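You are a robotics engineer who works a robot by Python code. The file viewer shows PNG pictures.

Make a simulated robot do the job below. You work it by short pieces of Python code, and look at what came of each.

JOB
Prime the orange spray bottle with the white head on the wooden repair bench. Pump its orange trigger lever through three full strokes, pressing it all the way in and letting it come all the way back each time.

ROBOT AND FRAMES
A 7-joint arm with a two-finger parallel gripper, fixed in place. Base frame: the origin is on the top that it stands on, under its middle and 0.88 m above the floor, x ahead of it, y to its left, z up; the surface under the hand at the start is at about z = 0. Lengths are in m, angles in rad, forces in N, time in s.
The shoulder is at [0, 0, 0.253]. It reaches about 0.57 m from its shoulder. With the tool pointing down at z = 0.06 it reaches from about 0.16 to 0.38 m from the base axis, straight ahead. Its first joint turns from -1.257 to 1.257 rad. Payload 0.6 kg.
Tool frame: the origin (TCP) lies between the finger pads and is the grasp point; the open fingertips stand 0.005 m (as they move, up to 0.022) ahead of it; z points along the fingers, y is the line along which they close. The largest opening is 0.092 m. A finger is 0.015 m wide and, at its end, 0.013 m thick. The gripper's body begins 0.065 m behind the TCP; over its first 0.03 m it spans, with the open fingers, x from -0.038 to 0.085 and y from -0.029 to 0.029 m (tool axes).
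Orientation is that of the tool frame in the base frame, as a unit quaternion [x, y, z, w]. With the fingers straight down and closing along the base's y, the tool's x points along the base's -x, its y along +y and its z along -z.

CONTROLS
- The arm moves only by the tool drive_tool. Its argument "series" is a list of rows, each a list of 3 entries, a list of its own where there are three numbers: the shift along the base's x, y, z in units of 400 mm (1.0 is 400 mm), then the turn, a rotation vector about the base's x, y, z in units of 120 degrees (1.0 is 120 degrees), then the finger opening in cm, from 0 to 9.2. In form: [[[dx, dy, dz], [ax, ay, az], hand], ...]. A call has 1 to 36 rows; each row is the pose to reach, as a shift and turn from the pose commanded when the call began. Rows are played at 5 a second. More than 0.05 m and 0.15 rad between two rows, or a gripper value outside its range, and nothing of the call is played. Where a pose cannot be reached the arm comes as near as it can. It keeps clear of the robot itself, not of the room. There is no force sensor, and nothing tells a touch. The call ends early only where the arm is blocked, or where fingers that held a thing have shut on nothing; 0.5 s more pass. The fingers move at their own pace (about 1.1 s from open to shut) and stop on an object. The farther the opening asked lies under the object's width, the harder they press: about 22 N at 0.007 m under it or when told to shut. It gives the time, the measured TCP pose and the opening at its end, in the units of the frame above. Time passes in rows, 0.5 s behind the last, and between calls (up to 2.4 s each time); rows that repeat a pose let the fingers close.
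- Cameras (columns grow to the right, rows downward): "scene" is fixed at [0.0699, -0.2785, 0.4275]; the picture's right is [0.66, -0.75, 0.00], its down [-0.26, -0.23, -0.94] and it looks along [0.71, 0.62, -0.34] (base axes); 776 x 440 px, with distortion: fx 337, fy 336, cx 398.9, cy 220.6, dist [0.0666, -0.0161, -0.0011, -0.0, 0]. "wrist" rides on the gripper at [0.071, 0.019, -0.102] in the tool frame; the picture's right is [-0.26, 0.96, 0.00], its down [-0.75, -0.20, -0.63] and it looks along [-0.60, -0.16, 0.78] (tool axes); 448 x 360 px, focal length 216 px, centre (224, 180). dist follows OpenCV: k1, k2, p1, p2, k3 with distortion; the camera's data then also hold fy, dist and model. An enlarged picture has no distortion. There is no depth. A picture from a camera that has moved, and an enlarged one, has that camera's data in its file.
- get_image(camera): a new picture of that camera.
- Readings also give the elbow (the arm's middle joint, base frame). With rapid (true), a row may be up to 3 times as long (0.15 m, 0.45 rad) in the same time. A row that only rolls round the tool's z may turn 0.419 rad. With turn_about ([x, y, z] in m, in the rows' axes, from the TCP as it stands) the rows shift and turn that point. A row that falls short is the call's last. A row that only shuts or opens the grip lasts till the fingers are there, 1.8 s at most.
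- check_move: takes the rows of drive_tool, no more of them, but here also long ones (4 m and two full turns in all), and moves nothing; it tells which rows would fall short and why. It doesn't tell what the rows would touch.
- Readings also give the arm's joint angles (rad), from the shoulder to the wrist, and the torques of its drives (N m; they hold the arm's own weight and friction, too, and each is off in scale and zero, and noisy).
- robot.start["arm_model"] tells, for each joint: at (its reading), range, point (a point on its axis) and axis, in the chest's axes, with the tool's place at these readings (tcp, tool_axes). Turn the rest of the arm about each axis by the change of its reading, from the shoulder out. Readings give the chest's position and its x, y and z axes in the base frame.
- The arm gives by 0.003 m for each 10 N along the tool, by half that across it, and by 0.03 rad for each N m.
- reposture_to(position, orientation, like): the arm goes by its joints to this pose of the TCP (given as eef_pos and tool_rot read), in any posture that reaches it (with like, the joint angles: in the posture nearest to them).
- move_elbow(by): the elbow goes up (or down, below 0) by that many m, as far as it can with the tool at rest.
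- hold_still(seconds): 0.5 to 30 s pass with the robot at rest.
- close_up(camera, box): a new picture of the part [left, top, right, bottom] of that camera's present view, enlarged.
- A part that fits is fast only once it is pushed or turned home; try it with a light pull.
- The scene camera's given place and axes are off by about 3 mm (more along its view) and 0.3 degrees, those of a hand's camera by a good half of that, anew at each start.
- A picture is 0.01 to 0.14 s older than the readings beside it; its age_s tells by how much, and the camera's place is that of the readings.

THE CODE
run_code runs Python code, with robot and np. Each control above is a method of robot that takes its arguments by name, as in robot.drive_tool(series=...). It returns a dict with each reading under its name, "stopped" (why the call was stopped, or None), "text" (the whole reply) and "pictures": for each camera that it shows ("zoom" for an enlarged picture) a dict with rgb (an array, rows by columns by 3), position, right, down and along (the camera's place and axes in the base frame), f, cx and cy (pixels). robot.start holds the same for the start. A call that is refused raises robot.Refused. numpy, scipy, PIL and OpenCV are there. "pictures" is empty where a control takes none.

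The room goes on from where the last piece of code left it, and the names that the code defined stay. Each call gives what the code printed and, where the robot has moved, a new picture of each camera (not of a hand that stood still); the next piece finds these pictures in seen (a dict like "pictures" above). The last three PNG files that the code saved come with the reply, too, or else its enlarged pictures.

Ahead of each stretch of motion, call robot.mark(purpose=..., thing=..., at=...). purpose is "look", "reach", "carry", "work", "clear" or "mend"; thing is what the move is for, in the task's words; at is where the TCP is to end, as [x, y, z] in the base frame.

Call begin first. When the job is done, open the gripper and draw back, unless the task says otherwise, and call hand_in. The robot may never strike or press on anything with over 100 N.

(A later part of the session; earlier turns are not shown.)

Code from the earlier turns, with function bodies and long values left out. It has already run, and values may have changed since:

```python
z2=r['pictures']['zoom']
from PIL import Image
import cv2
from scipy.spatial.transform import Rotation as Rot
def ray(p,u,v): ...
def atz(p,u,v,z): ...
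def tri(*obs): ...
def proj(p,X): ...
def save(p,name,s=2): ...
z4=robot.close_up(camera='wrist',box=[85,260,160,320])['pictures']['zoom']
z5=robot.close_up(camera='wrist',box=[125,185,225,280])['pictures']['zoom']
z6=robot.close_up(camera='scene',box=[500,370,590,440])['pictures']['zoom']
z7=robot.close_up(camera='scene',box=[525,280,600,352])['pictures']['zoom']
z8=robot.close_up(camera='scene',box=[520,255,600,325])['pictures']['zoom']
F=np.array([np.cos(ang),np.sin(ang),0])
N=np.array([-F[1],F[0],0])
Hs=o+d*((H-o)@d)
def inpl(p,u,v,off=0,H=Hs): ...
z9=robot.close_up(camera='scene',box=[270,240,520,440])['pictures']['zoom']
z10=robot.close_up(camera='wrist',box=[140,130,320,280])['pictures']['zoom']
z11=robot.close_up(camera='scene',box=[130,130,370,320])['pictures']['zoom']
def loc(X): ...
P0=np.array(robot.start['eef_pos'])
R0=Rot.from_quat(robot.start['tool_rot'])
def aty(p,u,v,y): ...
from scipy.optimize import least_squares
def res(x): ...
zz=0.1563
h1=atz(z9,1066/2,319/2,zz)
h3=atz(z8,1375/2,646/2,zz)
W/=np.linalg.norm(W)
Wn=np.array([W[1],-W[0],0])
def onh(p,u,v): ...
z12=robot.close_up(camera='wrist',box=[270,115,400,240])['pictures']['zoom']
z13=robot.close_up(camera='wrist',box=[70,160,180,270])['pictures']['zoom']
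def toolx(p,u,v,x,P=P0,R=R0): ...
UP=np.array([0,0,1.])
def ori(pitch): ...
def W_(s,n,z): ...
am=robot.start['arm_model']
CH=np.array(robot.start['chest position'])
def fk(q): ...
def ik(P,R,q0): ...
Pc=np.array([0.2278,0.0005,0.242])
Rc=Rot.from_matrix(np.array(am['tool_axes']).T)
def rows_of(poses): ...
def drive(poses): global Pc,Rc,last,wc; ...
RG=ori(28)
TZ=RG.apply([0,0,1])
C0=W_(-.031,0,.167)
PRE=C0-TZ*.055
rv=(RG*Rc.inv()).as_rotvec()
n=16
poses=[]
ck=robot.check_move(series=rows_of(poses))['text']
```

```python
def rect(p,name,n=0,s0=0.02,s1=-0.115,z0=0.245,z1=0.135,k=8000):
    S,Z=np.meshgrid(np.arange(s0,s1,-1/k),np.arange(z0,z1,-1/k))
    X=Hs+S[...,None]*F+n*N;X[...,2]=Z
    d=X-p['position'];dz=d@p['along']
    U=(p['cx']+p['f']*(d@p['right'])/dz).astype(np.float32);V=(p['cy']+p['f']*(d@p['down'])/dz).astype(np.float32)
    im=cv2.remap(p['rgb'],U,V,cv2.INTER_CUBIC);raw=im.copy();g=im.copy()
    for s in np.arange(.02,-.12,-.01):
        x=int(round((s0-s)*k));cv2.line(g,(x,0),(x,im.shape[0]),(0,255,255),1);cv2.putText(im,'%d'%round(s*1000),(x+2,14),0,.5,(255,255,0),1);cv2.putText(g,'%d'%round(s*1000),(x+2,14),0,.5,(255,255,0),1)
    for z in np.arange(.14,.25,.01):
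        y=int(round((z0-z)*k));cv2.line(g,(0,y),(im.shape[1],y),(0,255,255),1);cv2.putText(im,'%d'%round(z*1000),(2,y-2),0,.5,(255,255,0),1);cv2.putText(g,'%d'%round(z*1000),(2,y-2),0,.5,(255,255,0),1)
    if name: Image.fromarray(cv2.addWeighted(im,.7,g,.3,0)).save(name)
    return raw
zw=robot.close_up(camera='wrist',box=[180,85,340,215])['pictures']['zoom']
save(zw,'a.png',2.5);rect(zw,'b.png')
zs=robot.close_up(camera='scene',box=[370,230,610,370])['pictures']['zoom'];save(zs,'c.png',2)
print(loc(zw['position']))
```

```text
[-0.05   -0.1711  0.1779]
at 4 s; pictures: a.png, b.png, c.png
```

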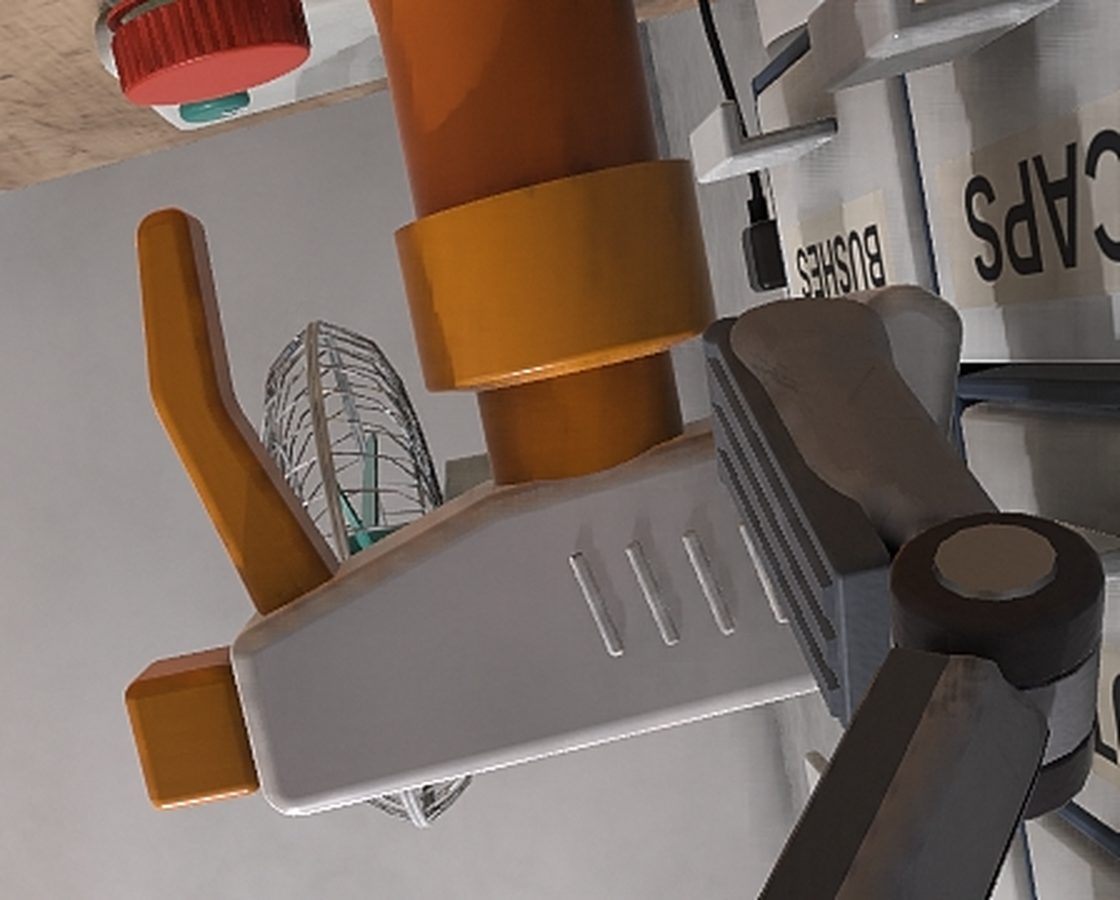

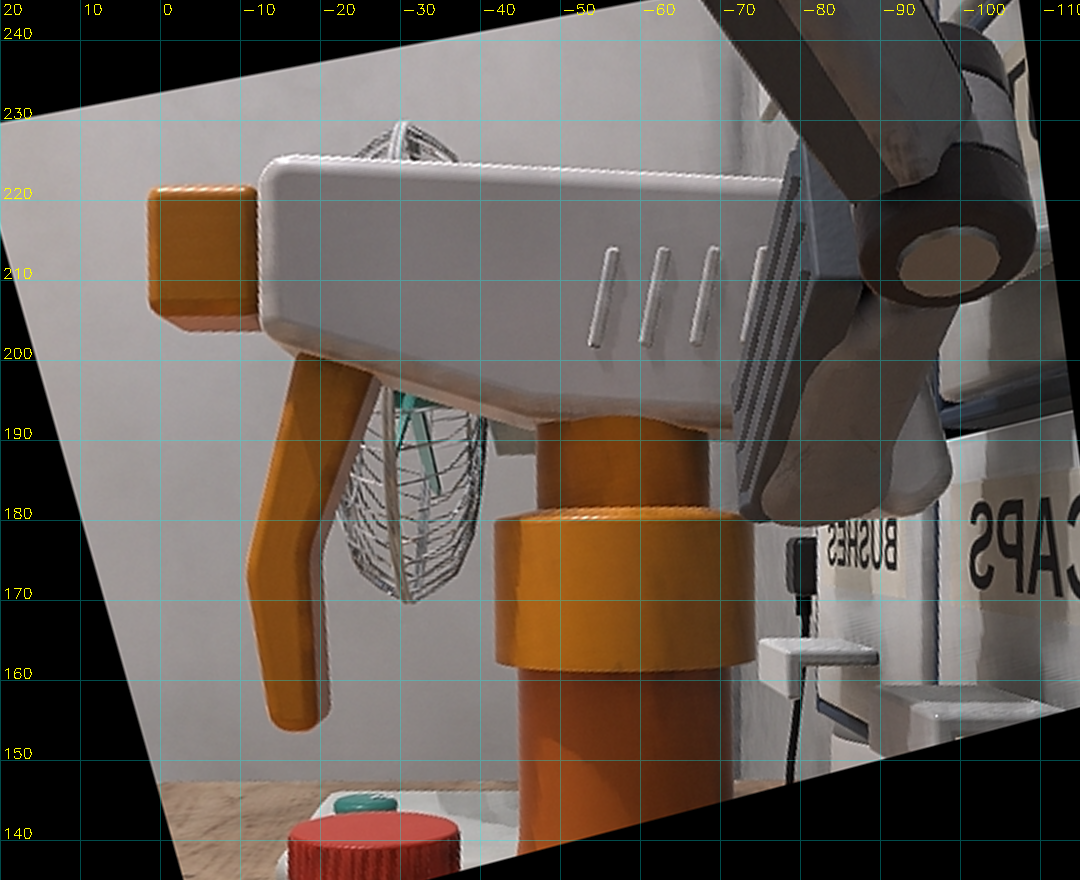

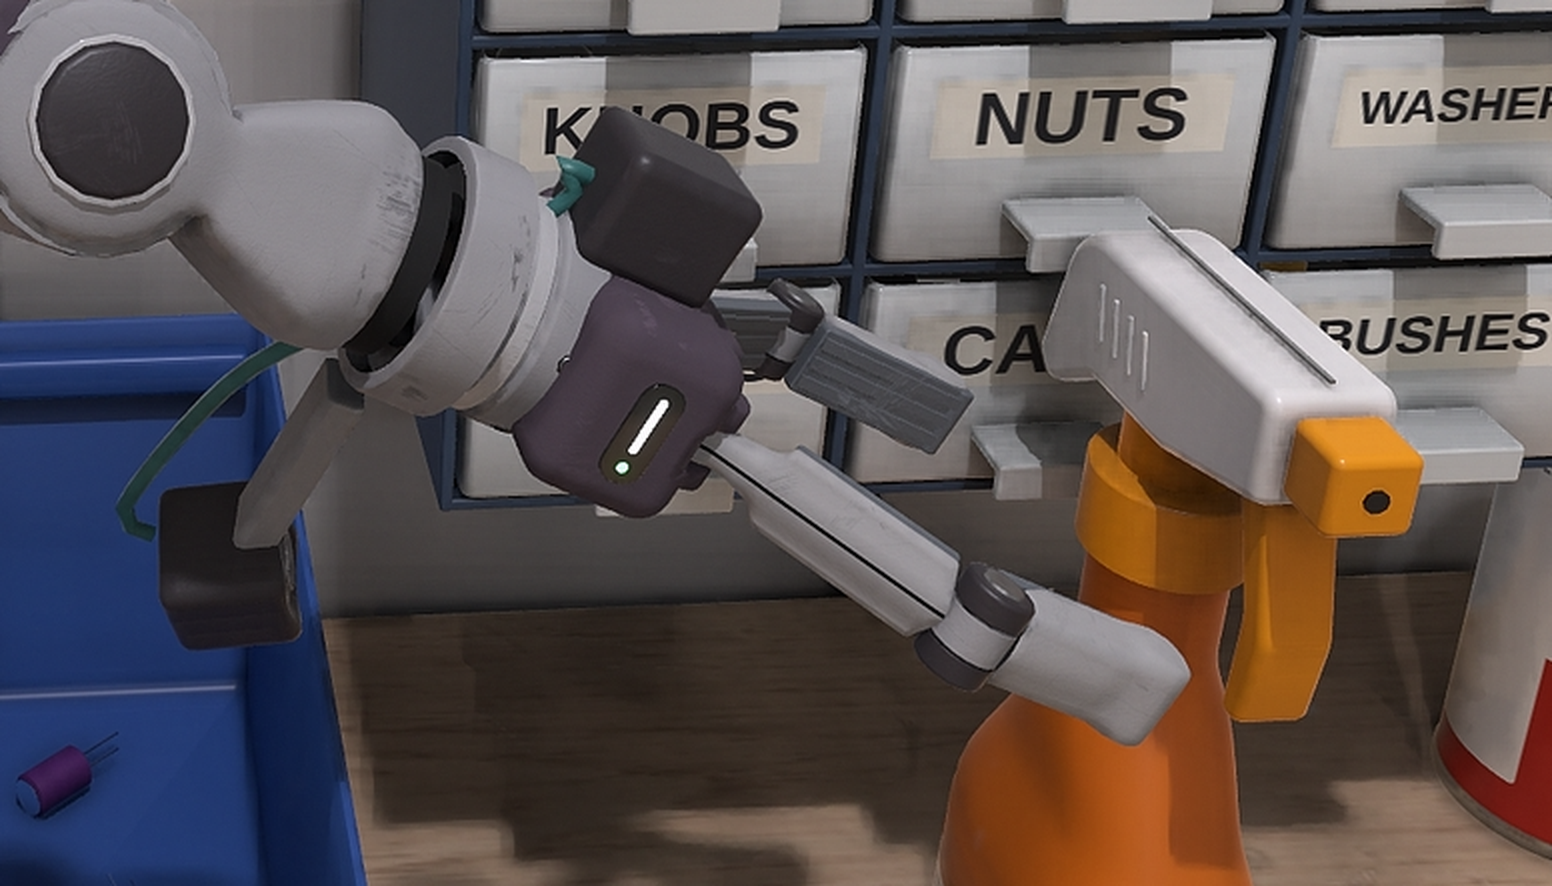

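```python
P1=np.array(last['eef_pos']);R1=Rot.from_quat(last['tool_rot'])
zw2=robot.close_up(camera='wrist',box=[265,70,375,190])['pictures']['zoom'];save(zw2,'a.png',2.5)
zw3=robot.close_up(camera='wrist',box=[105,145,225,235])['pictures']['zoom'];save(zw3,'b.png',2.5)
zs2=robot.close_up(camera='scene',box=[475,255,560,320])['pictures']['zoom'];save(zs2,'c.png',2)
pts={'rib1 bot':((z8,624/2,467/2),(zw,576/2.5,554/2.5)),
'rib1 top':((z8,628/2,350/2),(zw,617/2.5,654/2.5)),
'rib3 bot':((z8,567/2,401/2),(zw,689/2.5,532/2.5)),
'nz top near':((z8,1020/2,607/2),(zw,158/2.5,803/2.5),(z4,216/2,549/2)),
'nz back top near':((z8,935/2,527/2),(zw,257/2.5,789/2.5),(z4,328/2,573/2)),
'nz bot near':((z8,990/2,755/2),(zw,130/2.5,694/2.5),(z4,268/2,416/2)),
'tip':((z7,790/2,792/2),(zw,148/2.5,214/2.5)),
'knee':((z7,842/2,650/2),(zw,153/2.5,400/2.5)),
}
for k,o in pts.items():
    X,e=tri(*o);print(k,X,e,loc(X))
    if len(o)==3: X,e=tri(*o[1:]);print('   wrist only',e,loc(X))
```

```text
rib1 bot [ 0.4552 -0.1787  0.2028] [0.0026, 0.0026] [-0.0558 -0.0078  0.2028]
rib1 top [ 0.4565 -0.1771  0.2145] [0.0026, 0.0026] [-0.0579 -0.008   0.2145]
rib3 bot [ 0.4639 -0.1702  0.203 ] [0.0025, 0.0025] [-0.0679 -0.0074  0.203 ]
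nz top near [ 0.4202 -0.2204  0.2225] [0.0031, 0.0028, 0.0012] [-0.0015 -0.0045  0.2225]
   wrist only [0.0005, 0.0005] [ 0.     -0.0003  0.2211]
nz back top near [ 0.4284 -0.2114  0.2228] [0.0028, 0.0026, 0.001] [-0.0137 -0.0048  0.2228]
   wrist only [0.0005, 0.0005] [-0.0125 -0.0009  0.2216]
nz bot near [ 0.4199 -0.2202  0.2084] [0.0028, 0.0023, 0.0012] [-0.0014 -0.0049  0.2084]
   wrist only [0.0002, 0.0002] [-0.     -0.0012  0.2069]
tip [ 0.4327 -0.2097  0.1566] [0.0028, 0.0028] [-0.0178 -0.0028  0.1566]
knee [ 0.4292 -0.2124  0.1763] [0.0028, 0.0028] [-0.0134 -0.0035  0.1763]
at 4 s; pictures: a.png, b.png, c.png
```

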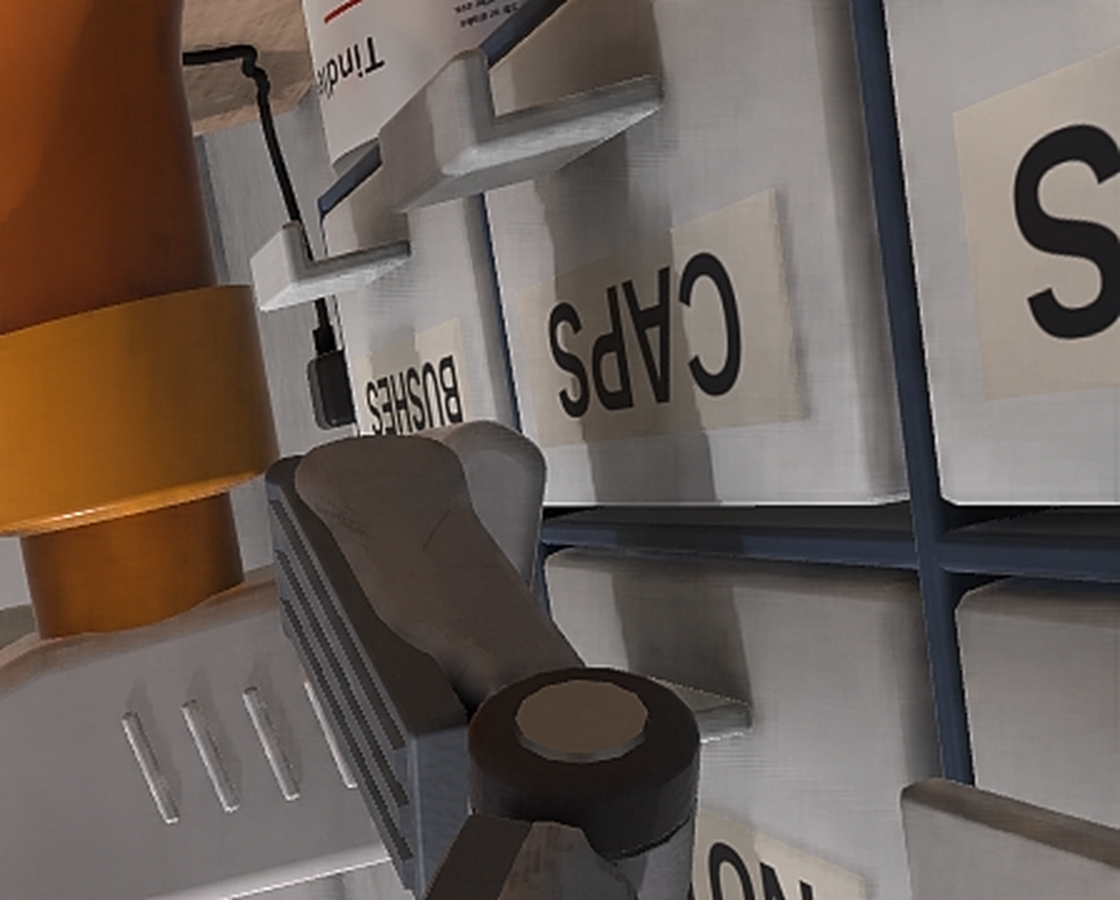

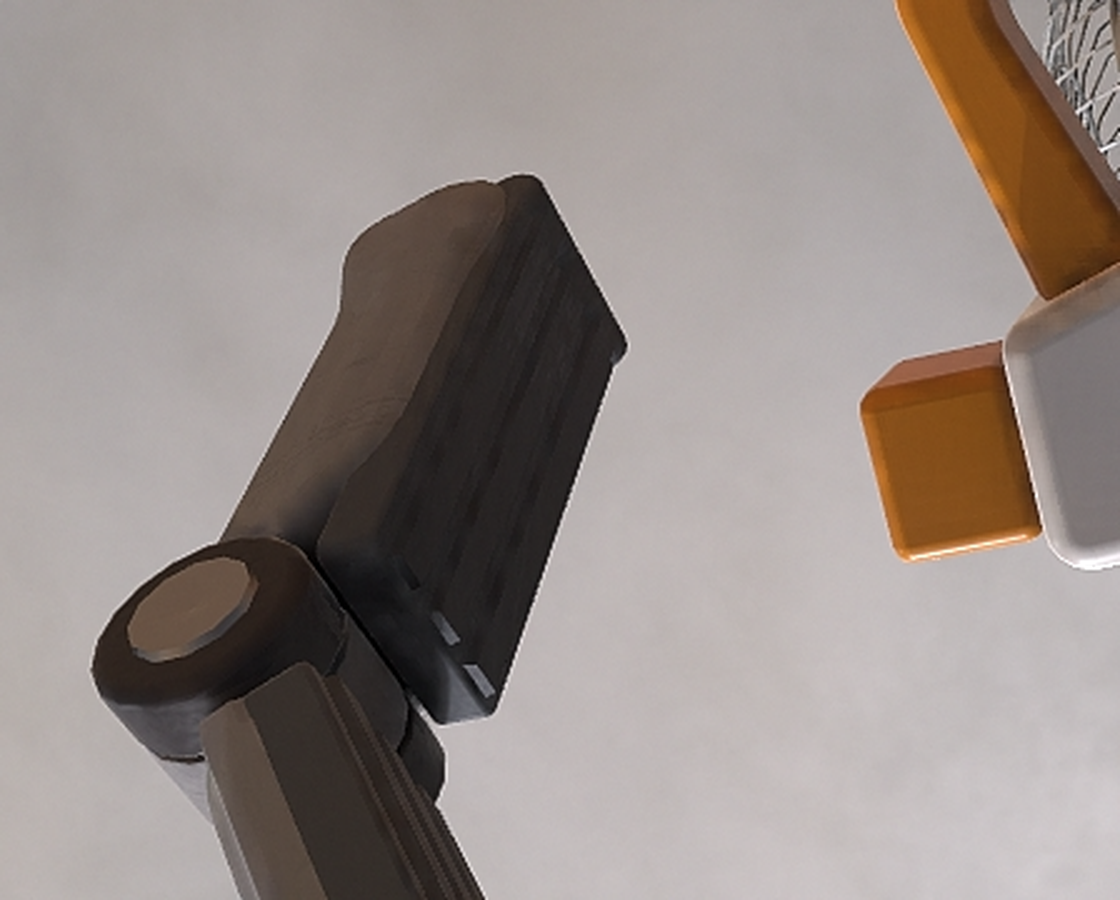

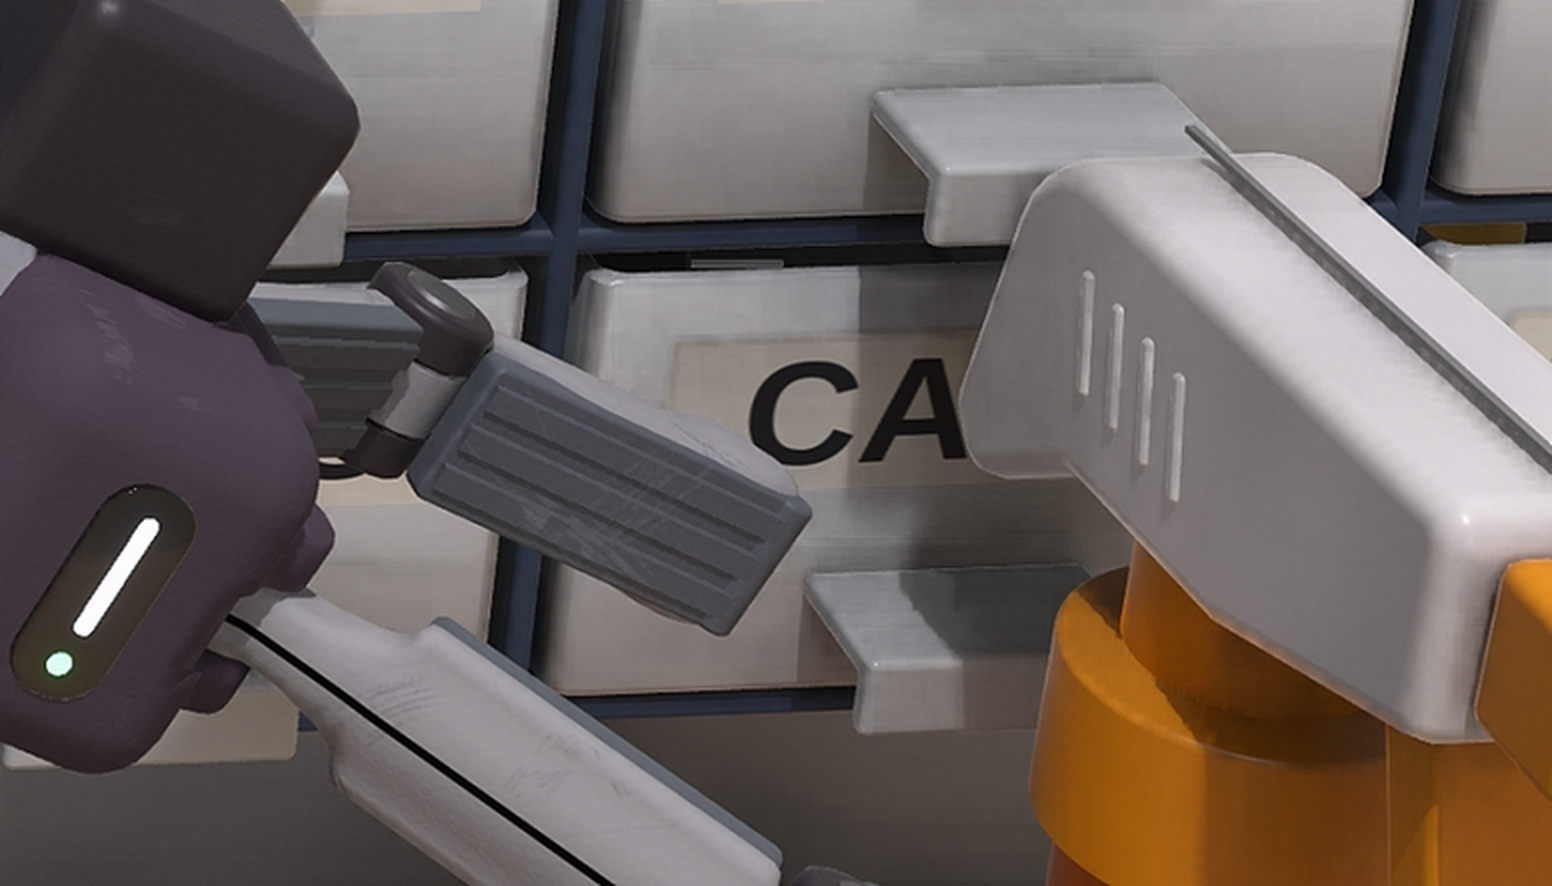

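```python
S_=lambda p,u,v,k=2:('s',p,u/k,v/k)
A_=lambda p,u,v,k=2:(0,p,u/k,v/k)
B_=lambda p,u,v,k=2.5:(1,p,u/k,v/k)
free={'rib1 bot':[S_(z8,624,467),B_(zw,576,554)],'rib1 top':[S_(z8,628,350),B_(zw,617,654)],'rib3 bot':[S_(z8,567,401),B_(zw,689,532)],
'nz top near':[S_(z8,1020,607),B_(zw,158,803),A_(z4,216,549)],'nz back top near':[S_(z8,935,527),B_(zw,257,789),A_(z4,328,573)],'nz bot near':[S_(z8,990,755),B_(zw,130,694),A_(z4,268,416)],
'hole':[S_(z8,1090,689),A_(z4,221,500)],
'tip':[S_(z7,790,792),B_(zw,148,214)],'knee':[S_(z7,842,650),B_(zw,153,400)],
'lab bot':[S_(z6,459,531,1.5),A_(z5,337,123)],'lab top':[S_(z6,500,307,1.5),A_(z5,299,236)],'bar':[S_(z6,310,204,1.5),A_(z5,482,203)],
'bin FR':[S_(z9,910,655),A_(z10,87,237)],'bin BR':[S_(z9,832,178),A_(z10,745,502)],'cab':[S_(z9,958,314),A_(z10,405,485)],'cap':[S_(z9,752,622),A_(z10,521,116)],
'h2 top':[S_(zs2,875,665),B_(zw2,450,165)],'h2 bot':[S_(zs2,866,732),B_(zw2,452,55)],'caps lab':[S_(zs2,678,342),B_(zw2,808,418)],
}
# tool points: (pose, sx, sy, root?)
tp=[((1,1,1,0),[S_(zs2,725,636),B_(zw2,266,466)]),((1,-1,1,0),[S_(zs2,812,510),B_(zw2,278,625)]),((1,1,1,1),[S_(zs2,417,490),B_(zw2,412,735)]),((1,-1,1,1),[S_(zs2,505,365),B_(zw2,412,895)]),
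((1,1,-1,0),[B_(zw3,538,178)]),((1,-1,-1,0),[B_(zw3,628,347)]),((1,-1,-1,1),[B_(zw3,497,712)]),
((0,1,1,0),[S_(z11,840,677),A_(z12,263,115)]),((0,-1,1,0),[S_(z11,898,656),A_(z12,268,253)]),((0,1,1,1),[S_(z11,818,542),A_(z12,420,345)]),
((0,1,-1,0),[A_(z13,580,84)]),((0,-1,-1,0),[A_(z13,648,200)]),((0,-1,-1,1),[A_(z13,525,485)])]
PP=[P0,P1];RR=[R0,R1];WW=[.092,.0723]
def pose(x,i): return PP[i]+x[12+6*i:15+6*i],Rot.from_rotvec(x[15+6*i:18+6*i])*RR[i]
def adj(x,c,p):
    q=dict(p)
    if c=='s':
        r=Rot.from_rotvec(x[3:6]);q['position']=p['position']+x[:3]
    else:
        P,R=pose(x,c);q['position']=P+R.apply(RR[c].inv().apply(p['position']-PP[c])+x[6:9]);r=R*Rot.from_rotvec(x[9:12])*RR[c].inv()
    for k in('right','down','along'): q[k]=r.apply(np.array(p[k]))
    return q
def er(x,o,X):
    c,p,u,v=o;q=adj(x,c,p);return (proj(q,X)-[u,v])/p['f']*np.linalg.norm(X-q['position'])/.0004
def res(x):
    out=[x[:3]/.003,x[3:6]/.005,x[6:9]/.0017,x[9:12]/.003,x[12:15]/.0007,x[15:18]/.002,x[18:21]/.0007,x[21:24]/.002,[(x[24]-.0047)/.0005,(x[27]-.0073)/.0004]]
    for (i,sx,sy,rt),obs in tp:
        P,R=pose(x,i);X=P+R.apply([sx*x[27],sy*(WW[i]/2+.0003),x[24+i]-rt*x[26]])
        out+=[er(x,o,X) for o in obs]
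    for j,obs in enumerate(free.values()): out+=[er(x,o,x[28+3*j:31+3*j]) for o in obs]
    return np.concatenate(out)
x0=np.r_[np.zeros(24),.005,.012,.036,.0075,np.concatenate([tri(*[o[1:] for o in obs])[0] for obs in free.values()])]
fb=least_squares(res,x0,x_scale=.001);xb=fb.x
print(xb[:28],np.sqrt(np.mean(fb.fun**2)),np.abs(fb.fun).max())
for j,k in enumerate(free): print(k,loc(xb[28+3*j:31+3*j]))
print('pose1',loc(pose(xb,1)[0]),(pose(xb,1)[1]*RG.inv()).as_rotvec())
nh=loc(xb[28+18:31+18])[1]
rect(adj(xb,1,zw),'a.png',n=nh);rect(adj(xb,'s',z2),'b.png',n=nh);
```

```text
[-0.0001 -0.0024 -0.0023 -0.0024  0.0045  0.0003 -0.0024 -0.0002  0.0027
 -0.001   0.0036 -0.0009  0.0003 -0.0008  0.     -0.0014 -0.0019 -0.
 -0.0003  0.001   0.0001  0.0011  0.0014 -0.0011  0.004   0.015   0.0351
  0.0072] 1.0709104234276379 4.834958356366713
rib1 bot [-0.0545 -0.007   0.2007]
rib1 top [-0.0567 -0.0073  0.2122]
rib3 bot [-0.0665 -0.0068  0.2008]
nz top near [-0.0016 -0.0031  0.2199]
nz back top near [-0.0137 -0.0035  0.2202]
nz bot near [-0.0014 -0.0034  0.2058]
hole [-0.0001  0.0034  0.2127]
tip [-0.0166 -0.0009  0.1545]
knee [-0.0123 -0.0018  0.1742]
lab bot [-0.0289 -0.0148  0.0153]
lab top [-0.0286 -0.0149  0.0568]
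bar [-0.0722 -0.0194  0.0293]
bin FR [ 0.0006 -0.1629  0.1238]
bin BR [-0.2311 -0.1555  0.122 ]
cab [-0.1142 -0.1292  0.1401]
cap [-0.1273 -0.1945  0.0083]
h2 top [-0.0912 -0.0128  0.1586]
h2 bot [-0.093  -0.0117  0.1495]
caps lab [-0.1101 -0.0287  0.1859]
pose1 [-0.0304 -0.0507  0.1937] [-0.0008  0.0019  0.0021]
at 4 s; pictures: a.png, b.png
```

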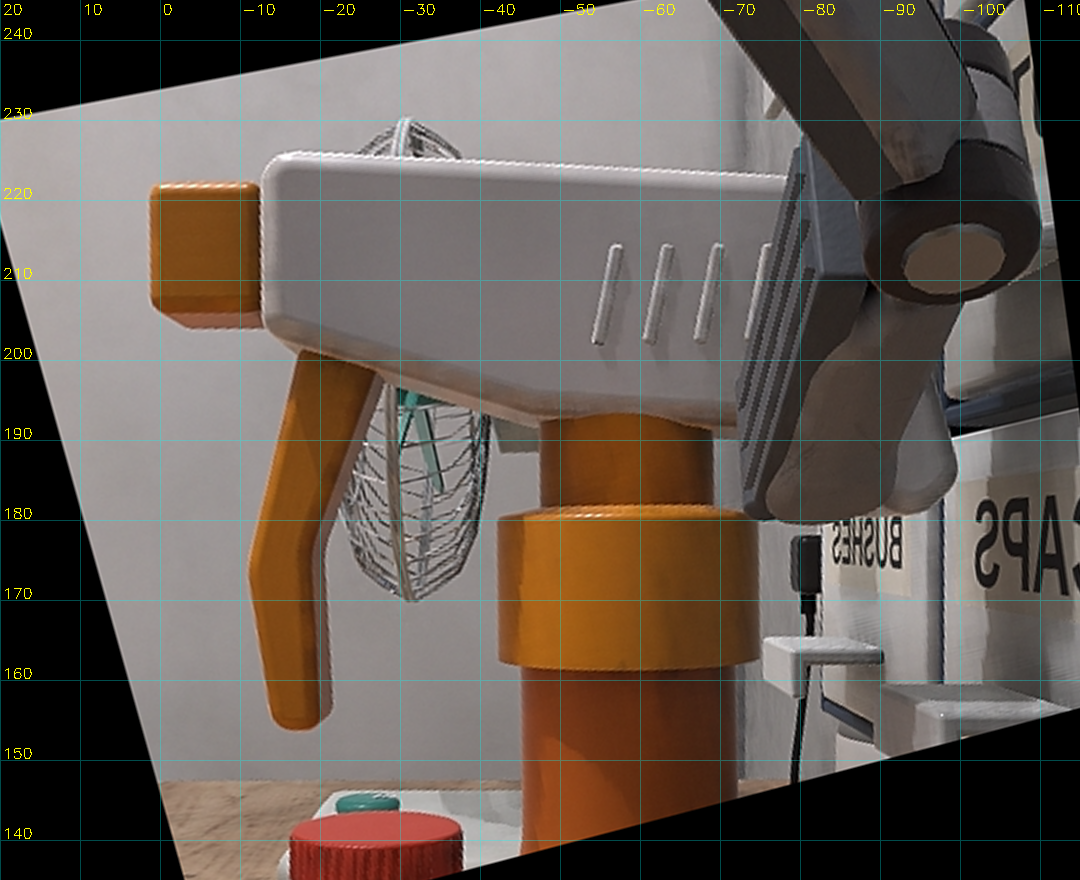

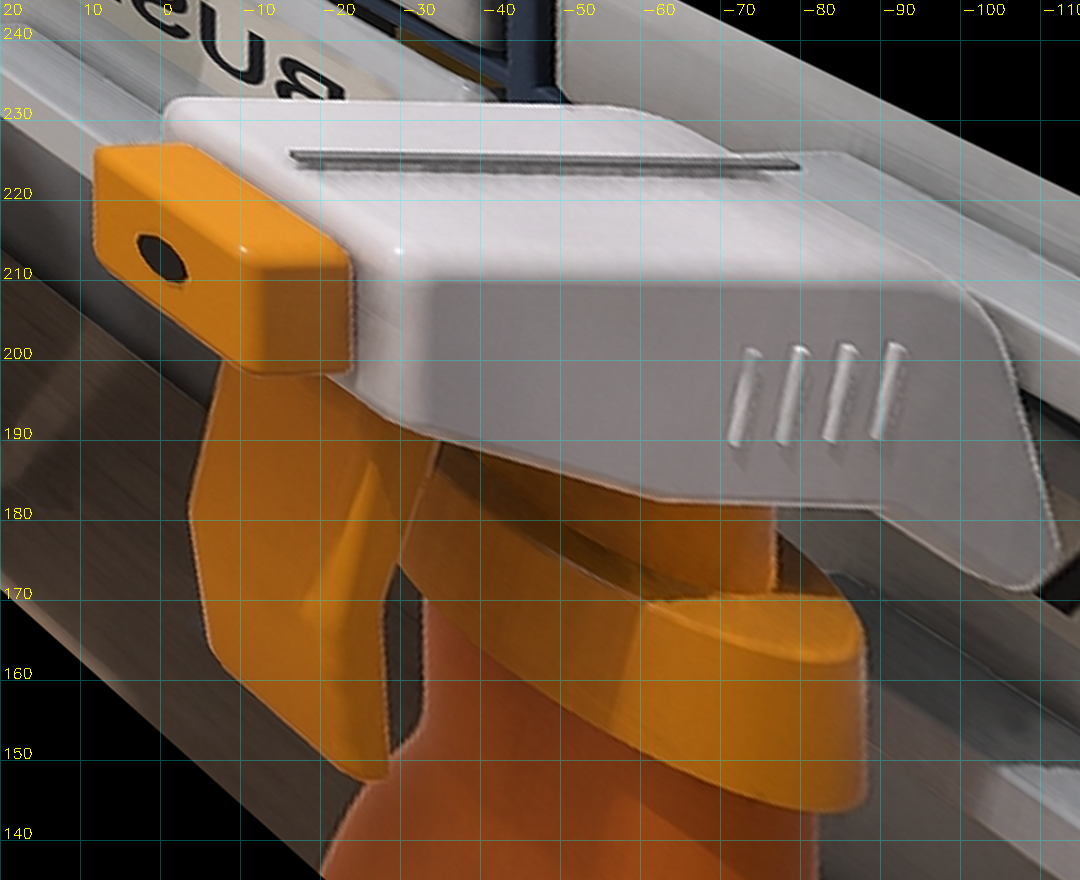

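```python
Pc=pose(xb,1)[0].copy()   # re-anchor on the fitted pose
NH=nh;ZC=.1595
def tipz(w): L=.038;return .022-L+np.sqrt(L*L-(w/2+.0097-.0235)**2)
def tcp(w,sb,depth=.010): return W_(sb+w/2,NH,ZC)+TZ*(depth-tipz(w))
q=adj(xb,'s',zs)
for s in(-.035,-.05):
    o,d=ray(q,195/2,648/2);print('cam low',loc(o+d*(((Hs-o)@F+s)/(d@F))))
MID=tcp(.0723,-.0762,-.017);print(loc(MID),loc(tcp(.0723,-.0762)))
D=MID-Pc;Da=TZ*(D@TZ);Dl=D-Da;poses=[]
for i in range(1,6):
    t=i/5;u=3*t*t-2*t**3;t2=min(1,i/4);u2=3*t2*t2-2*t2**3
    poses.append((Pc+Da*u+Dl*u2,RG,.072))
robot.mark(purpose='reach',thing='trigger lever of the orange spray bottle',at=[float(a) for a in MID])
drive(poses)
def adjw(p,r=None):
    r=r or last;R=Rot.from_quat(r['tool_rot']);q=dict(p);q['position']=p['position']+R.apply(xb[6:9]);rr=R*Rot.from_rotvec(xb[9:12])*R.inv()
    for k in('right','down','along'): q[k]=rr.apply(np.array(p[k]))
    return q
zw=robot.close_up(camera='wrist',box=[120,85,350,270])['pictures']['zoom'];rect(adjw(zw),'a.png',n=NH)
zw2=robot.close_up(camera='wrist',box=[255,90,350,170])['pictures']['zoom'];save(zw2,'b.png',2.5)
zs=robot.close_up(camera='scene',box=[380,240,620,380])['pictures']['zoom'];save(zs,'c.png',2)
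```

```text
cam low [-0.035  -0.1911  0.1697]
cam low [-0.05   -0.1899  0.1576]
[-0.04   -0.0246  0.1744] [-0.04   -0.0008  0.1617]
time_s: 5.4
eef_pos: [0.4332, -0.1797, 0.1735]
tool_rot: [0.316, 0.797, -0.191, 0.479]
grip_width: 0.0723
joint angles: [0.066, 0.901, -0.131, 1.342, 0.473, -0.042, 0.431]
joint torques: [0.55, -5.14, -0.82, -2.9, 0.33, -0.54, -0.04]
elbow: [0.1583, -0.014, 0.3539]
joints allow a turn about the tool's z of: [5.585, -5.061]
chest position: [0.0007, 0.001, 0.252]
chest axes: [[1.0, 0.0, 0.0], [0.0, 1.0, 0.0], [0.0, 0.0, 1.0]]
cmd [-0.04   -0.0246  0.1744] meas [-0.0399 -0.0231  0.1735] stopped None
at 5 s; pictures: scene, wrist, a.png, b.png, c.png
```

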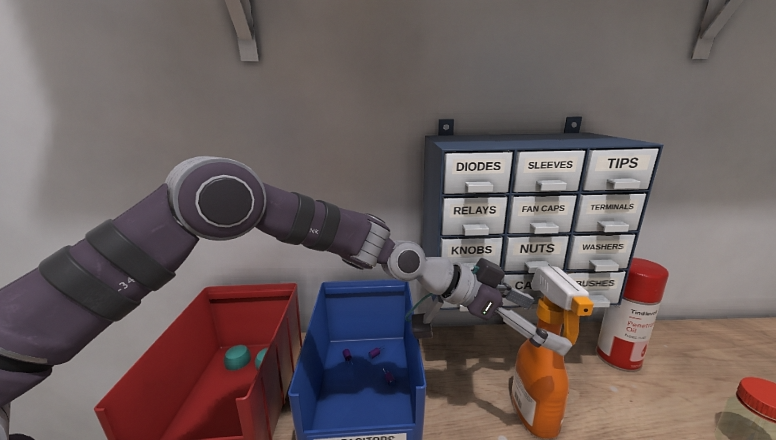

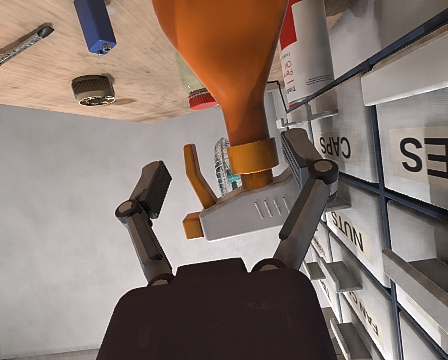

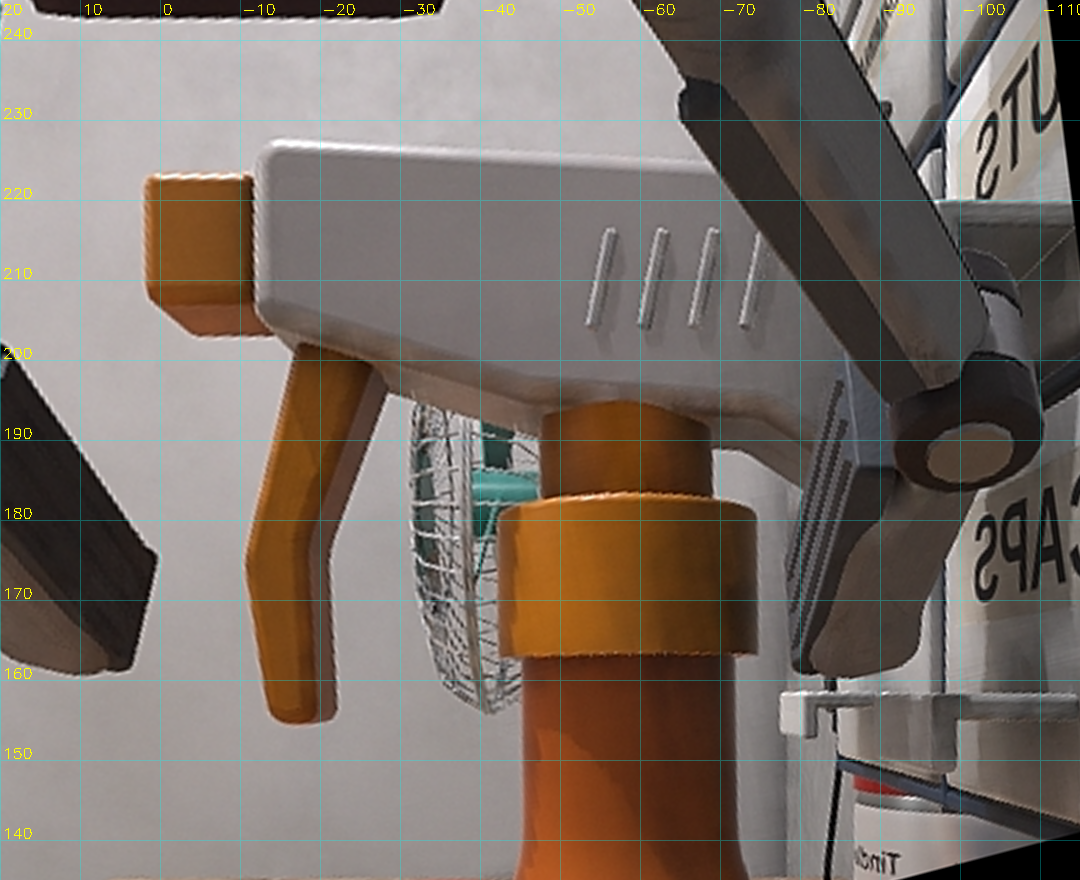

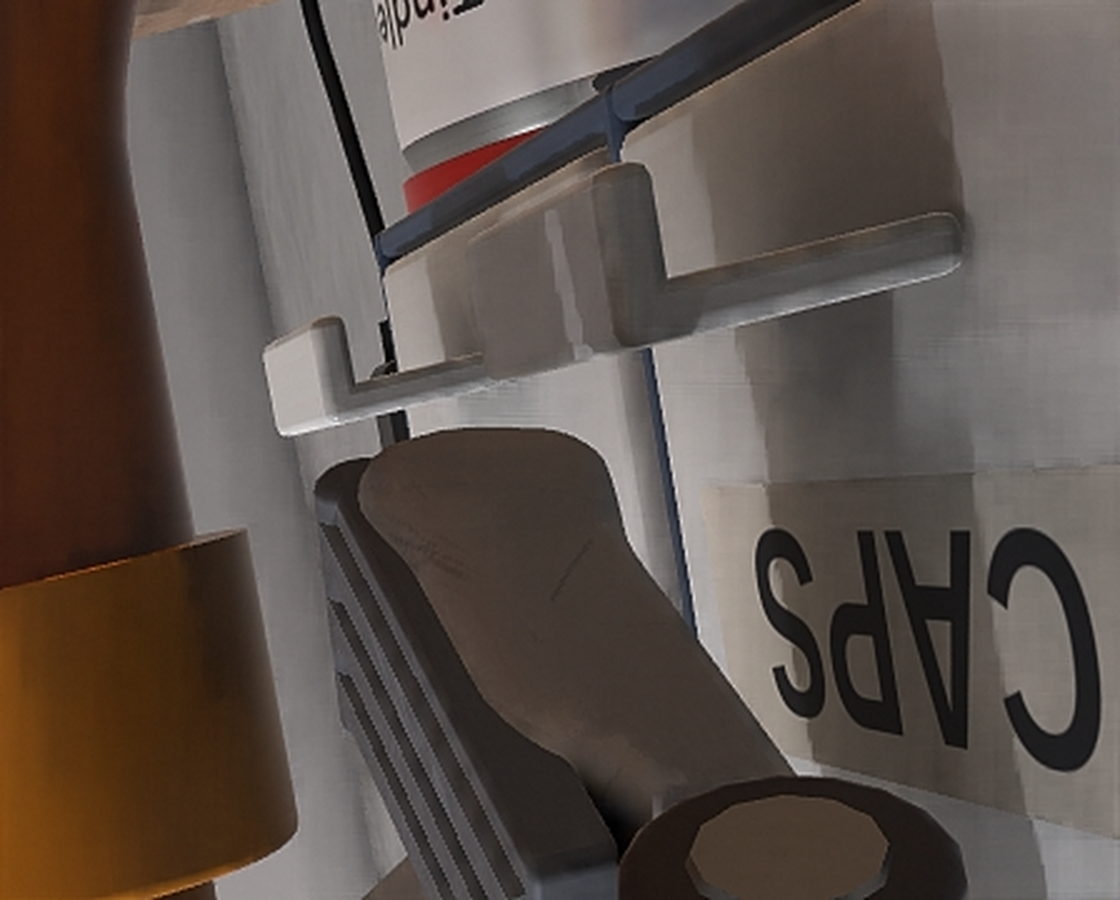

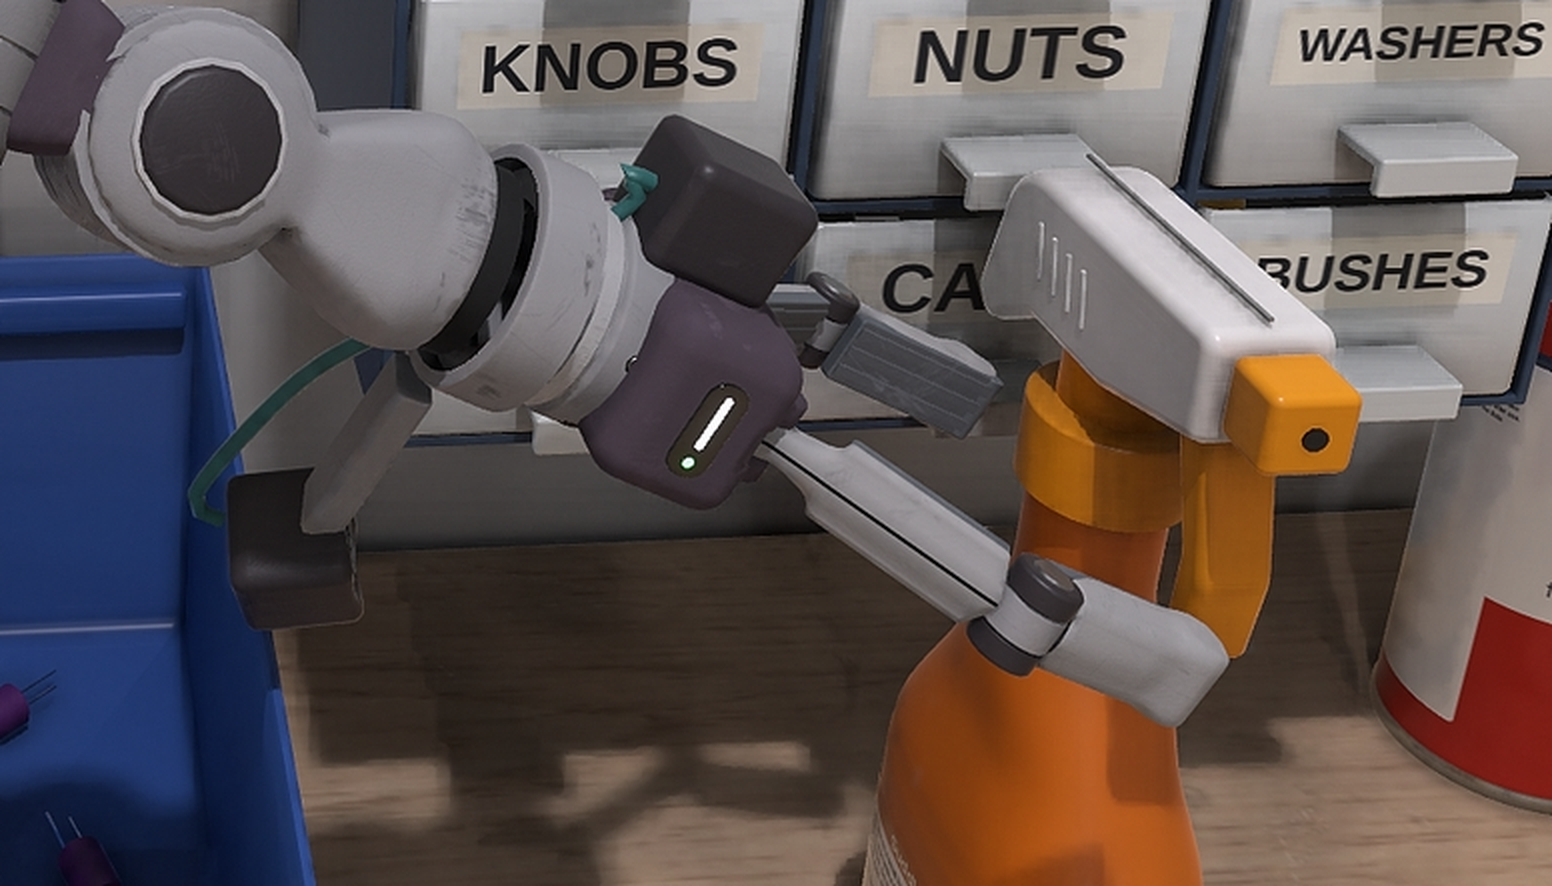

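```python
DEP=.009
IN=tcp(.0723,-.0760,DEP);poses=[]
for i in range(1,5):
    t=i/4;u=3*t*t-2*t**3;poses.append((Pc+(IN-Pc)*u,RG,.072))
poses+=[(tcp(.068,-.0750,DEP),RG,.068),(tcp(.064,-.0745,DEP),RG,.064)]
robot.mark(purpose='reach',thing='trigger lever of the orange spray bottle',at=[float(a) for a in poses[-1][0]])
drive(poses)
def look():
    global zw,zs
    zw=robot.close_up(camera='wrist',box=[130,100,330,280])['pictures']['zoom'];raw=rect(adjw(zw),'a.png',n=NH)
    zs=robot.close_up(camera='scene',box=[400,245,640,440])['pictures']['zoom'];save(zs,'c.png',2)
    return raw,zw,zs
L0=look()
```

```text
time_s: 7.1
eef_pos: [0.4498, -0.1936, 0.1634]
tool_rot: [0.316, 0.796, -0.193, 0.479]
grip_width: 0.0643
joint angles: [0.103, 1.035, -0.145, 1.136, 0.436, 0.019, 0.401]
joint torques: [0.11, -6.17, -0.71, -2.29, 0.58, -0.55, 0.02]
elbow: [0.175, -0.0203, 0.3315]
joints allow a turn about the tool's z of: [5.76, -5.236]
chest position: [0.0007, 0.001, 0.252]
chest axes: [[1.0, 0.0, 0.0], [0.0, 1.0, 0.0], [0.0, 0.0, 1.0]]
cmd [-0.0425 -0.004   0.1634] meas [-0.0413 -0.0015  0.1634] stopped None
at 7 s; pictures: scene, wrist, a.png, c.png
```

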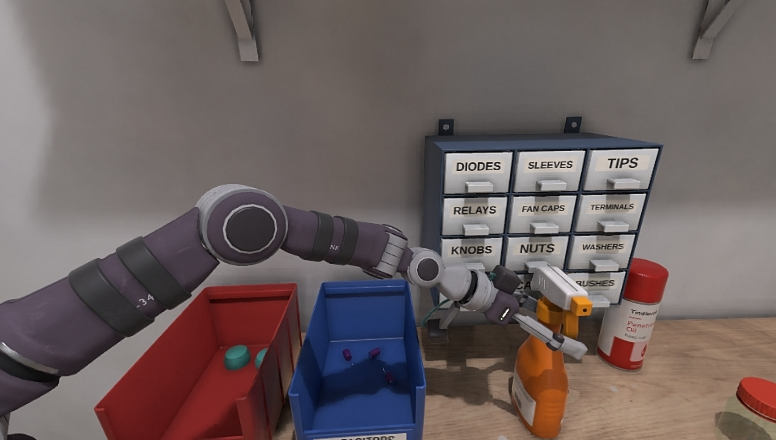

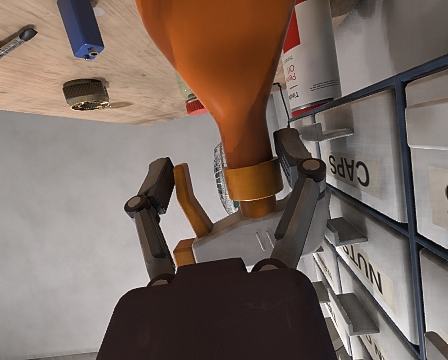

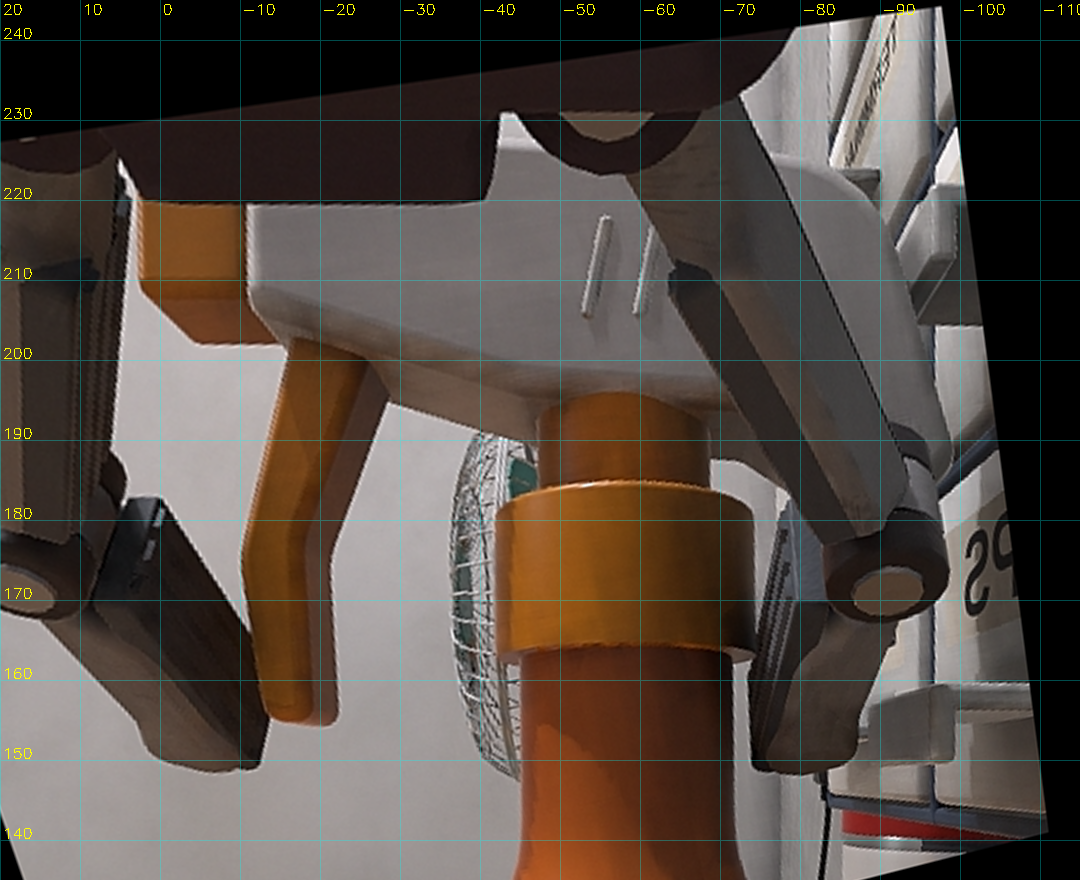

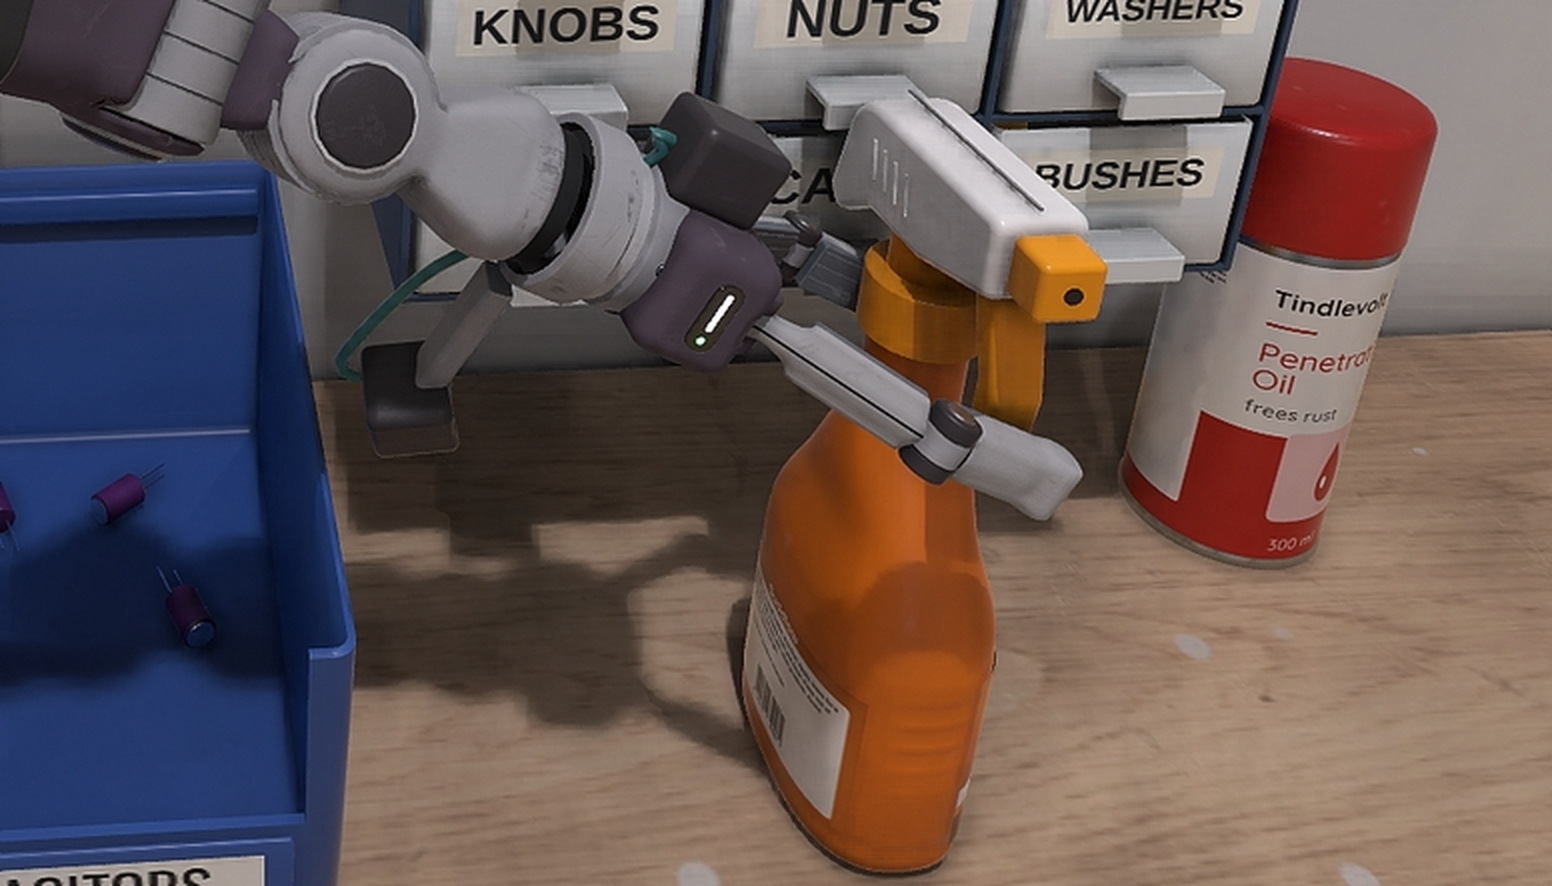

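```python
SB=-.0748
robot.mark(purpose='work',thing='trigger lever of the orange spray bottle',at=[float(a) for a in tcp(.054,SB,DEP)])
poses=[(tcp(wa,SB,DEP),RG,w) for wa,w in[(.064,.060),(.061,.056),(.058,.052),(.055,.048)]]
drive(poses);L1=look()
```

```text
time_s: 8.5
eef_pos: [0.4524, -0.1878, 0.1627]
tool_rot: [0.318, 0.795, -0.192, 0.479]
grip_width: 0.0519
joint angles: [0.089, 1.04, -0.141, 1.122, 0.452, 0.033, 0.407]
joint torques: [-0.5, -6.55, -1.15, -3.66, 0.57, -0.86, -0.07]
elbow: [0.1721, -0.02, 0.3321]
joints allow a turn about the tool's z of: [5.76, -5.236]
chest position: [0.0007, 0.001, 0.252]
chest axes: [[1.0, 0.0, 0.0], [0.0, 1.0, 0.0], [0.0, 0.0, 1.0]]
cmd [-0.0473 -0.0058  0.1644] meas [-0.0473 -0.0036  0.1627] stopped None
at 8 s; pictures: scene, wrist, a.png, c.png
```

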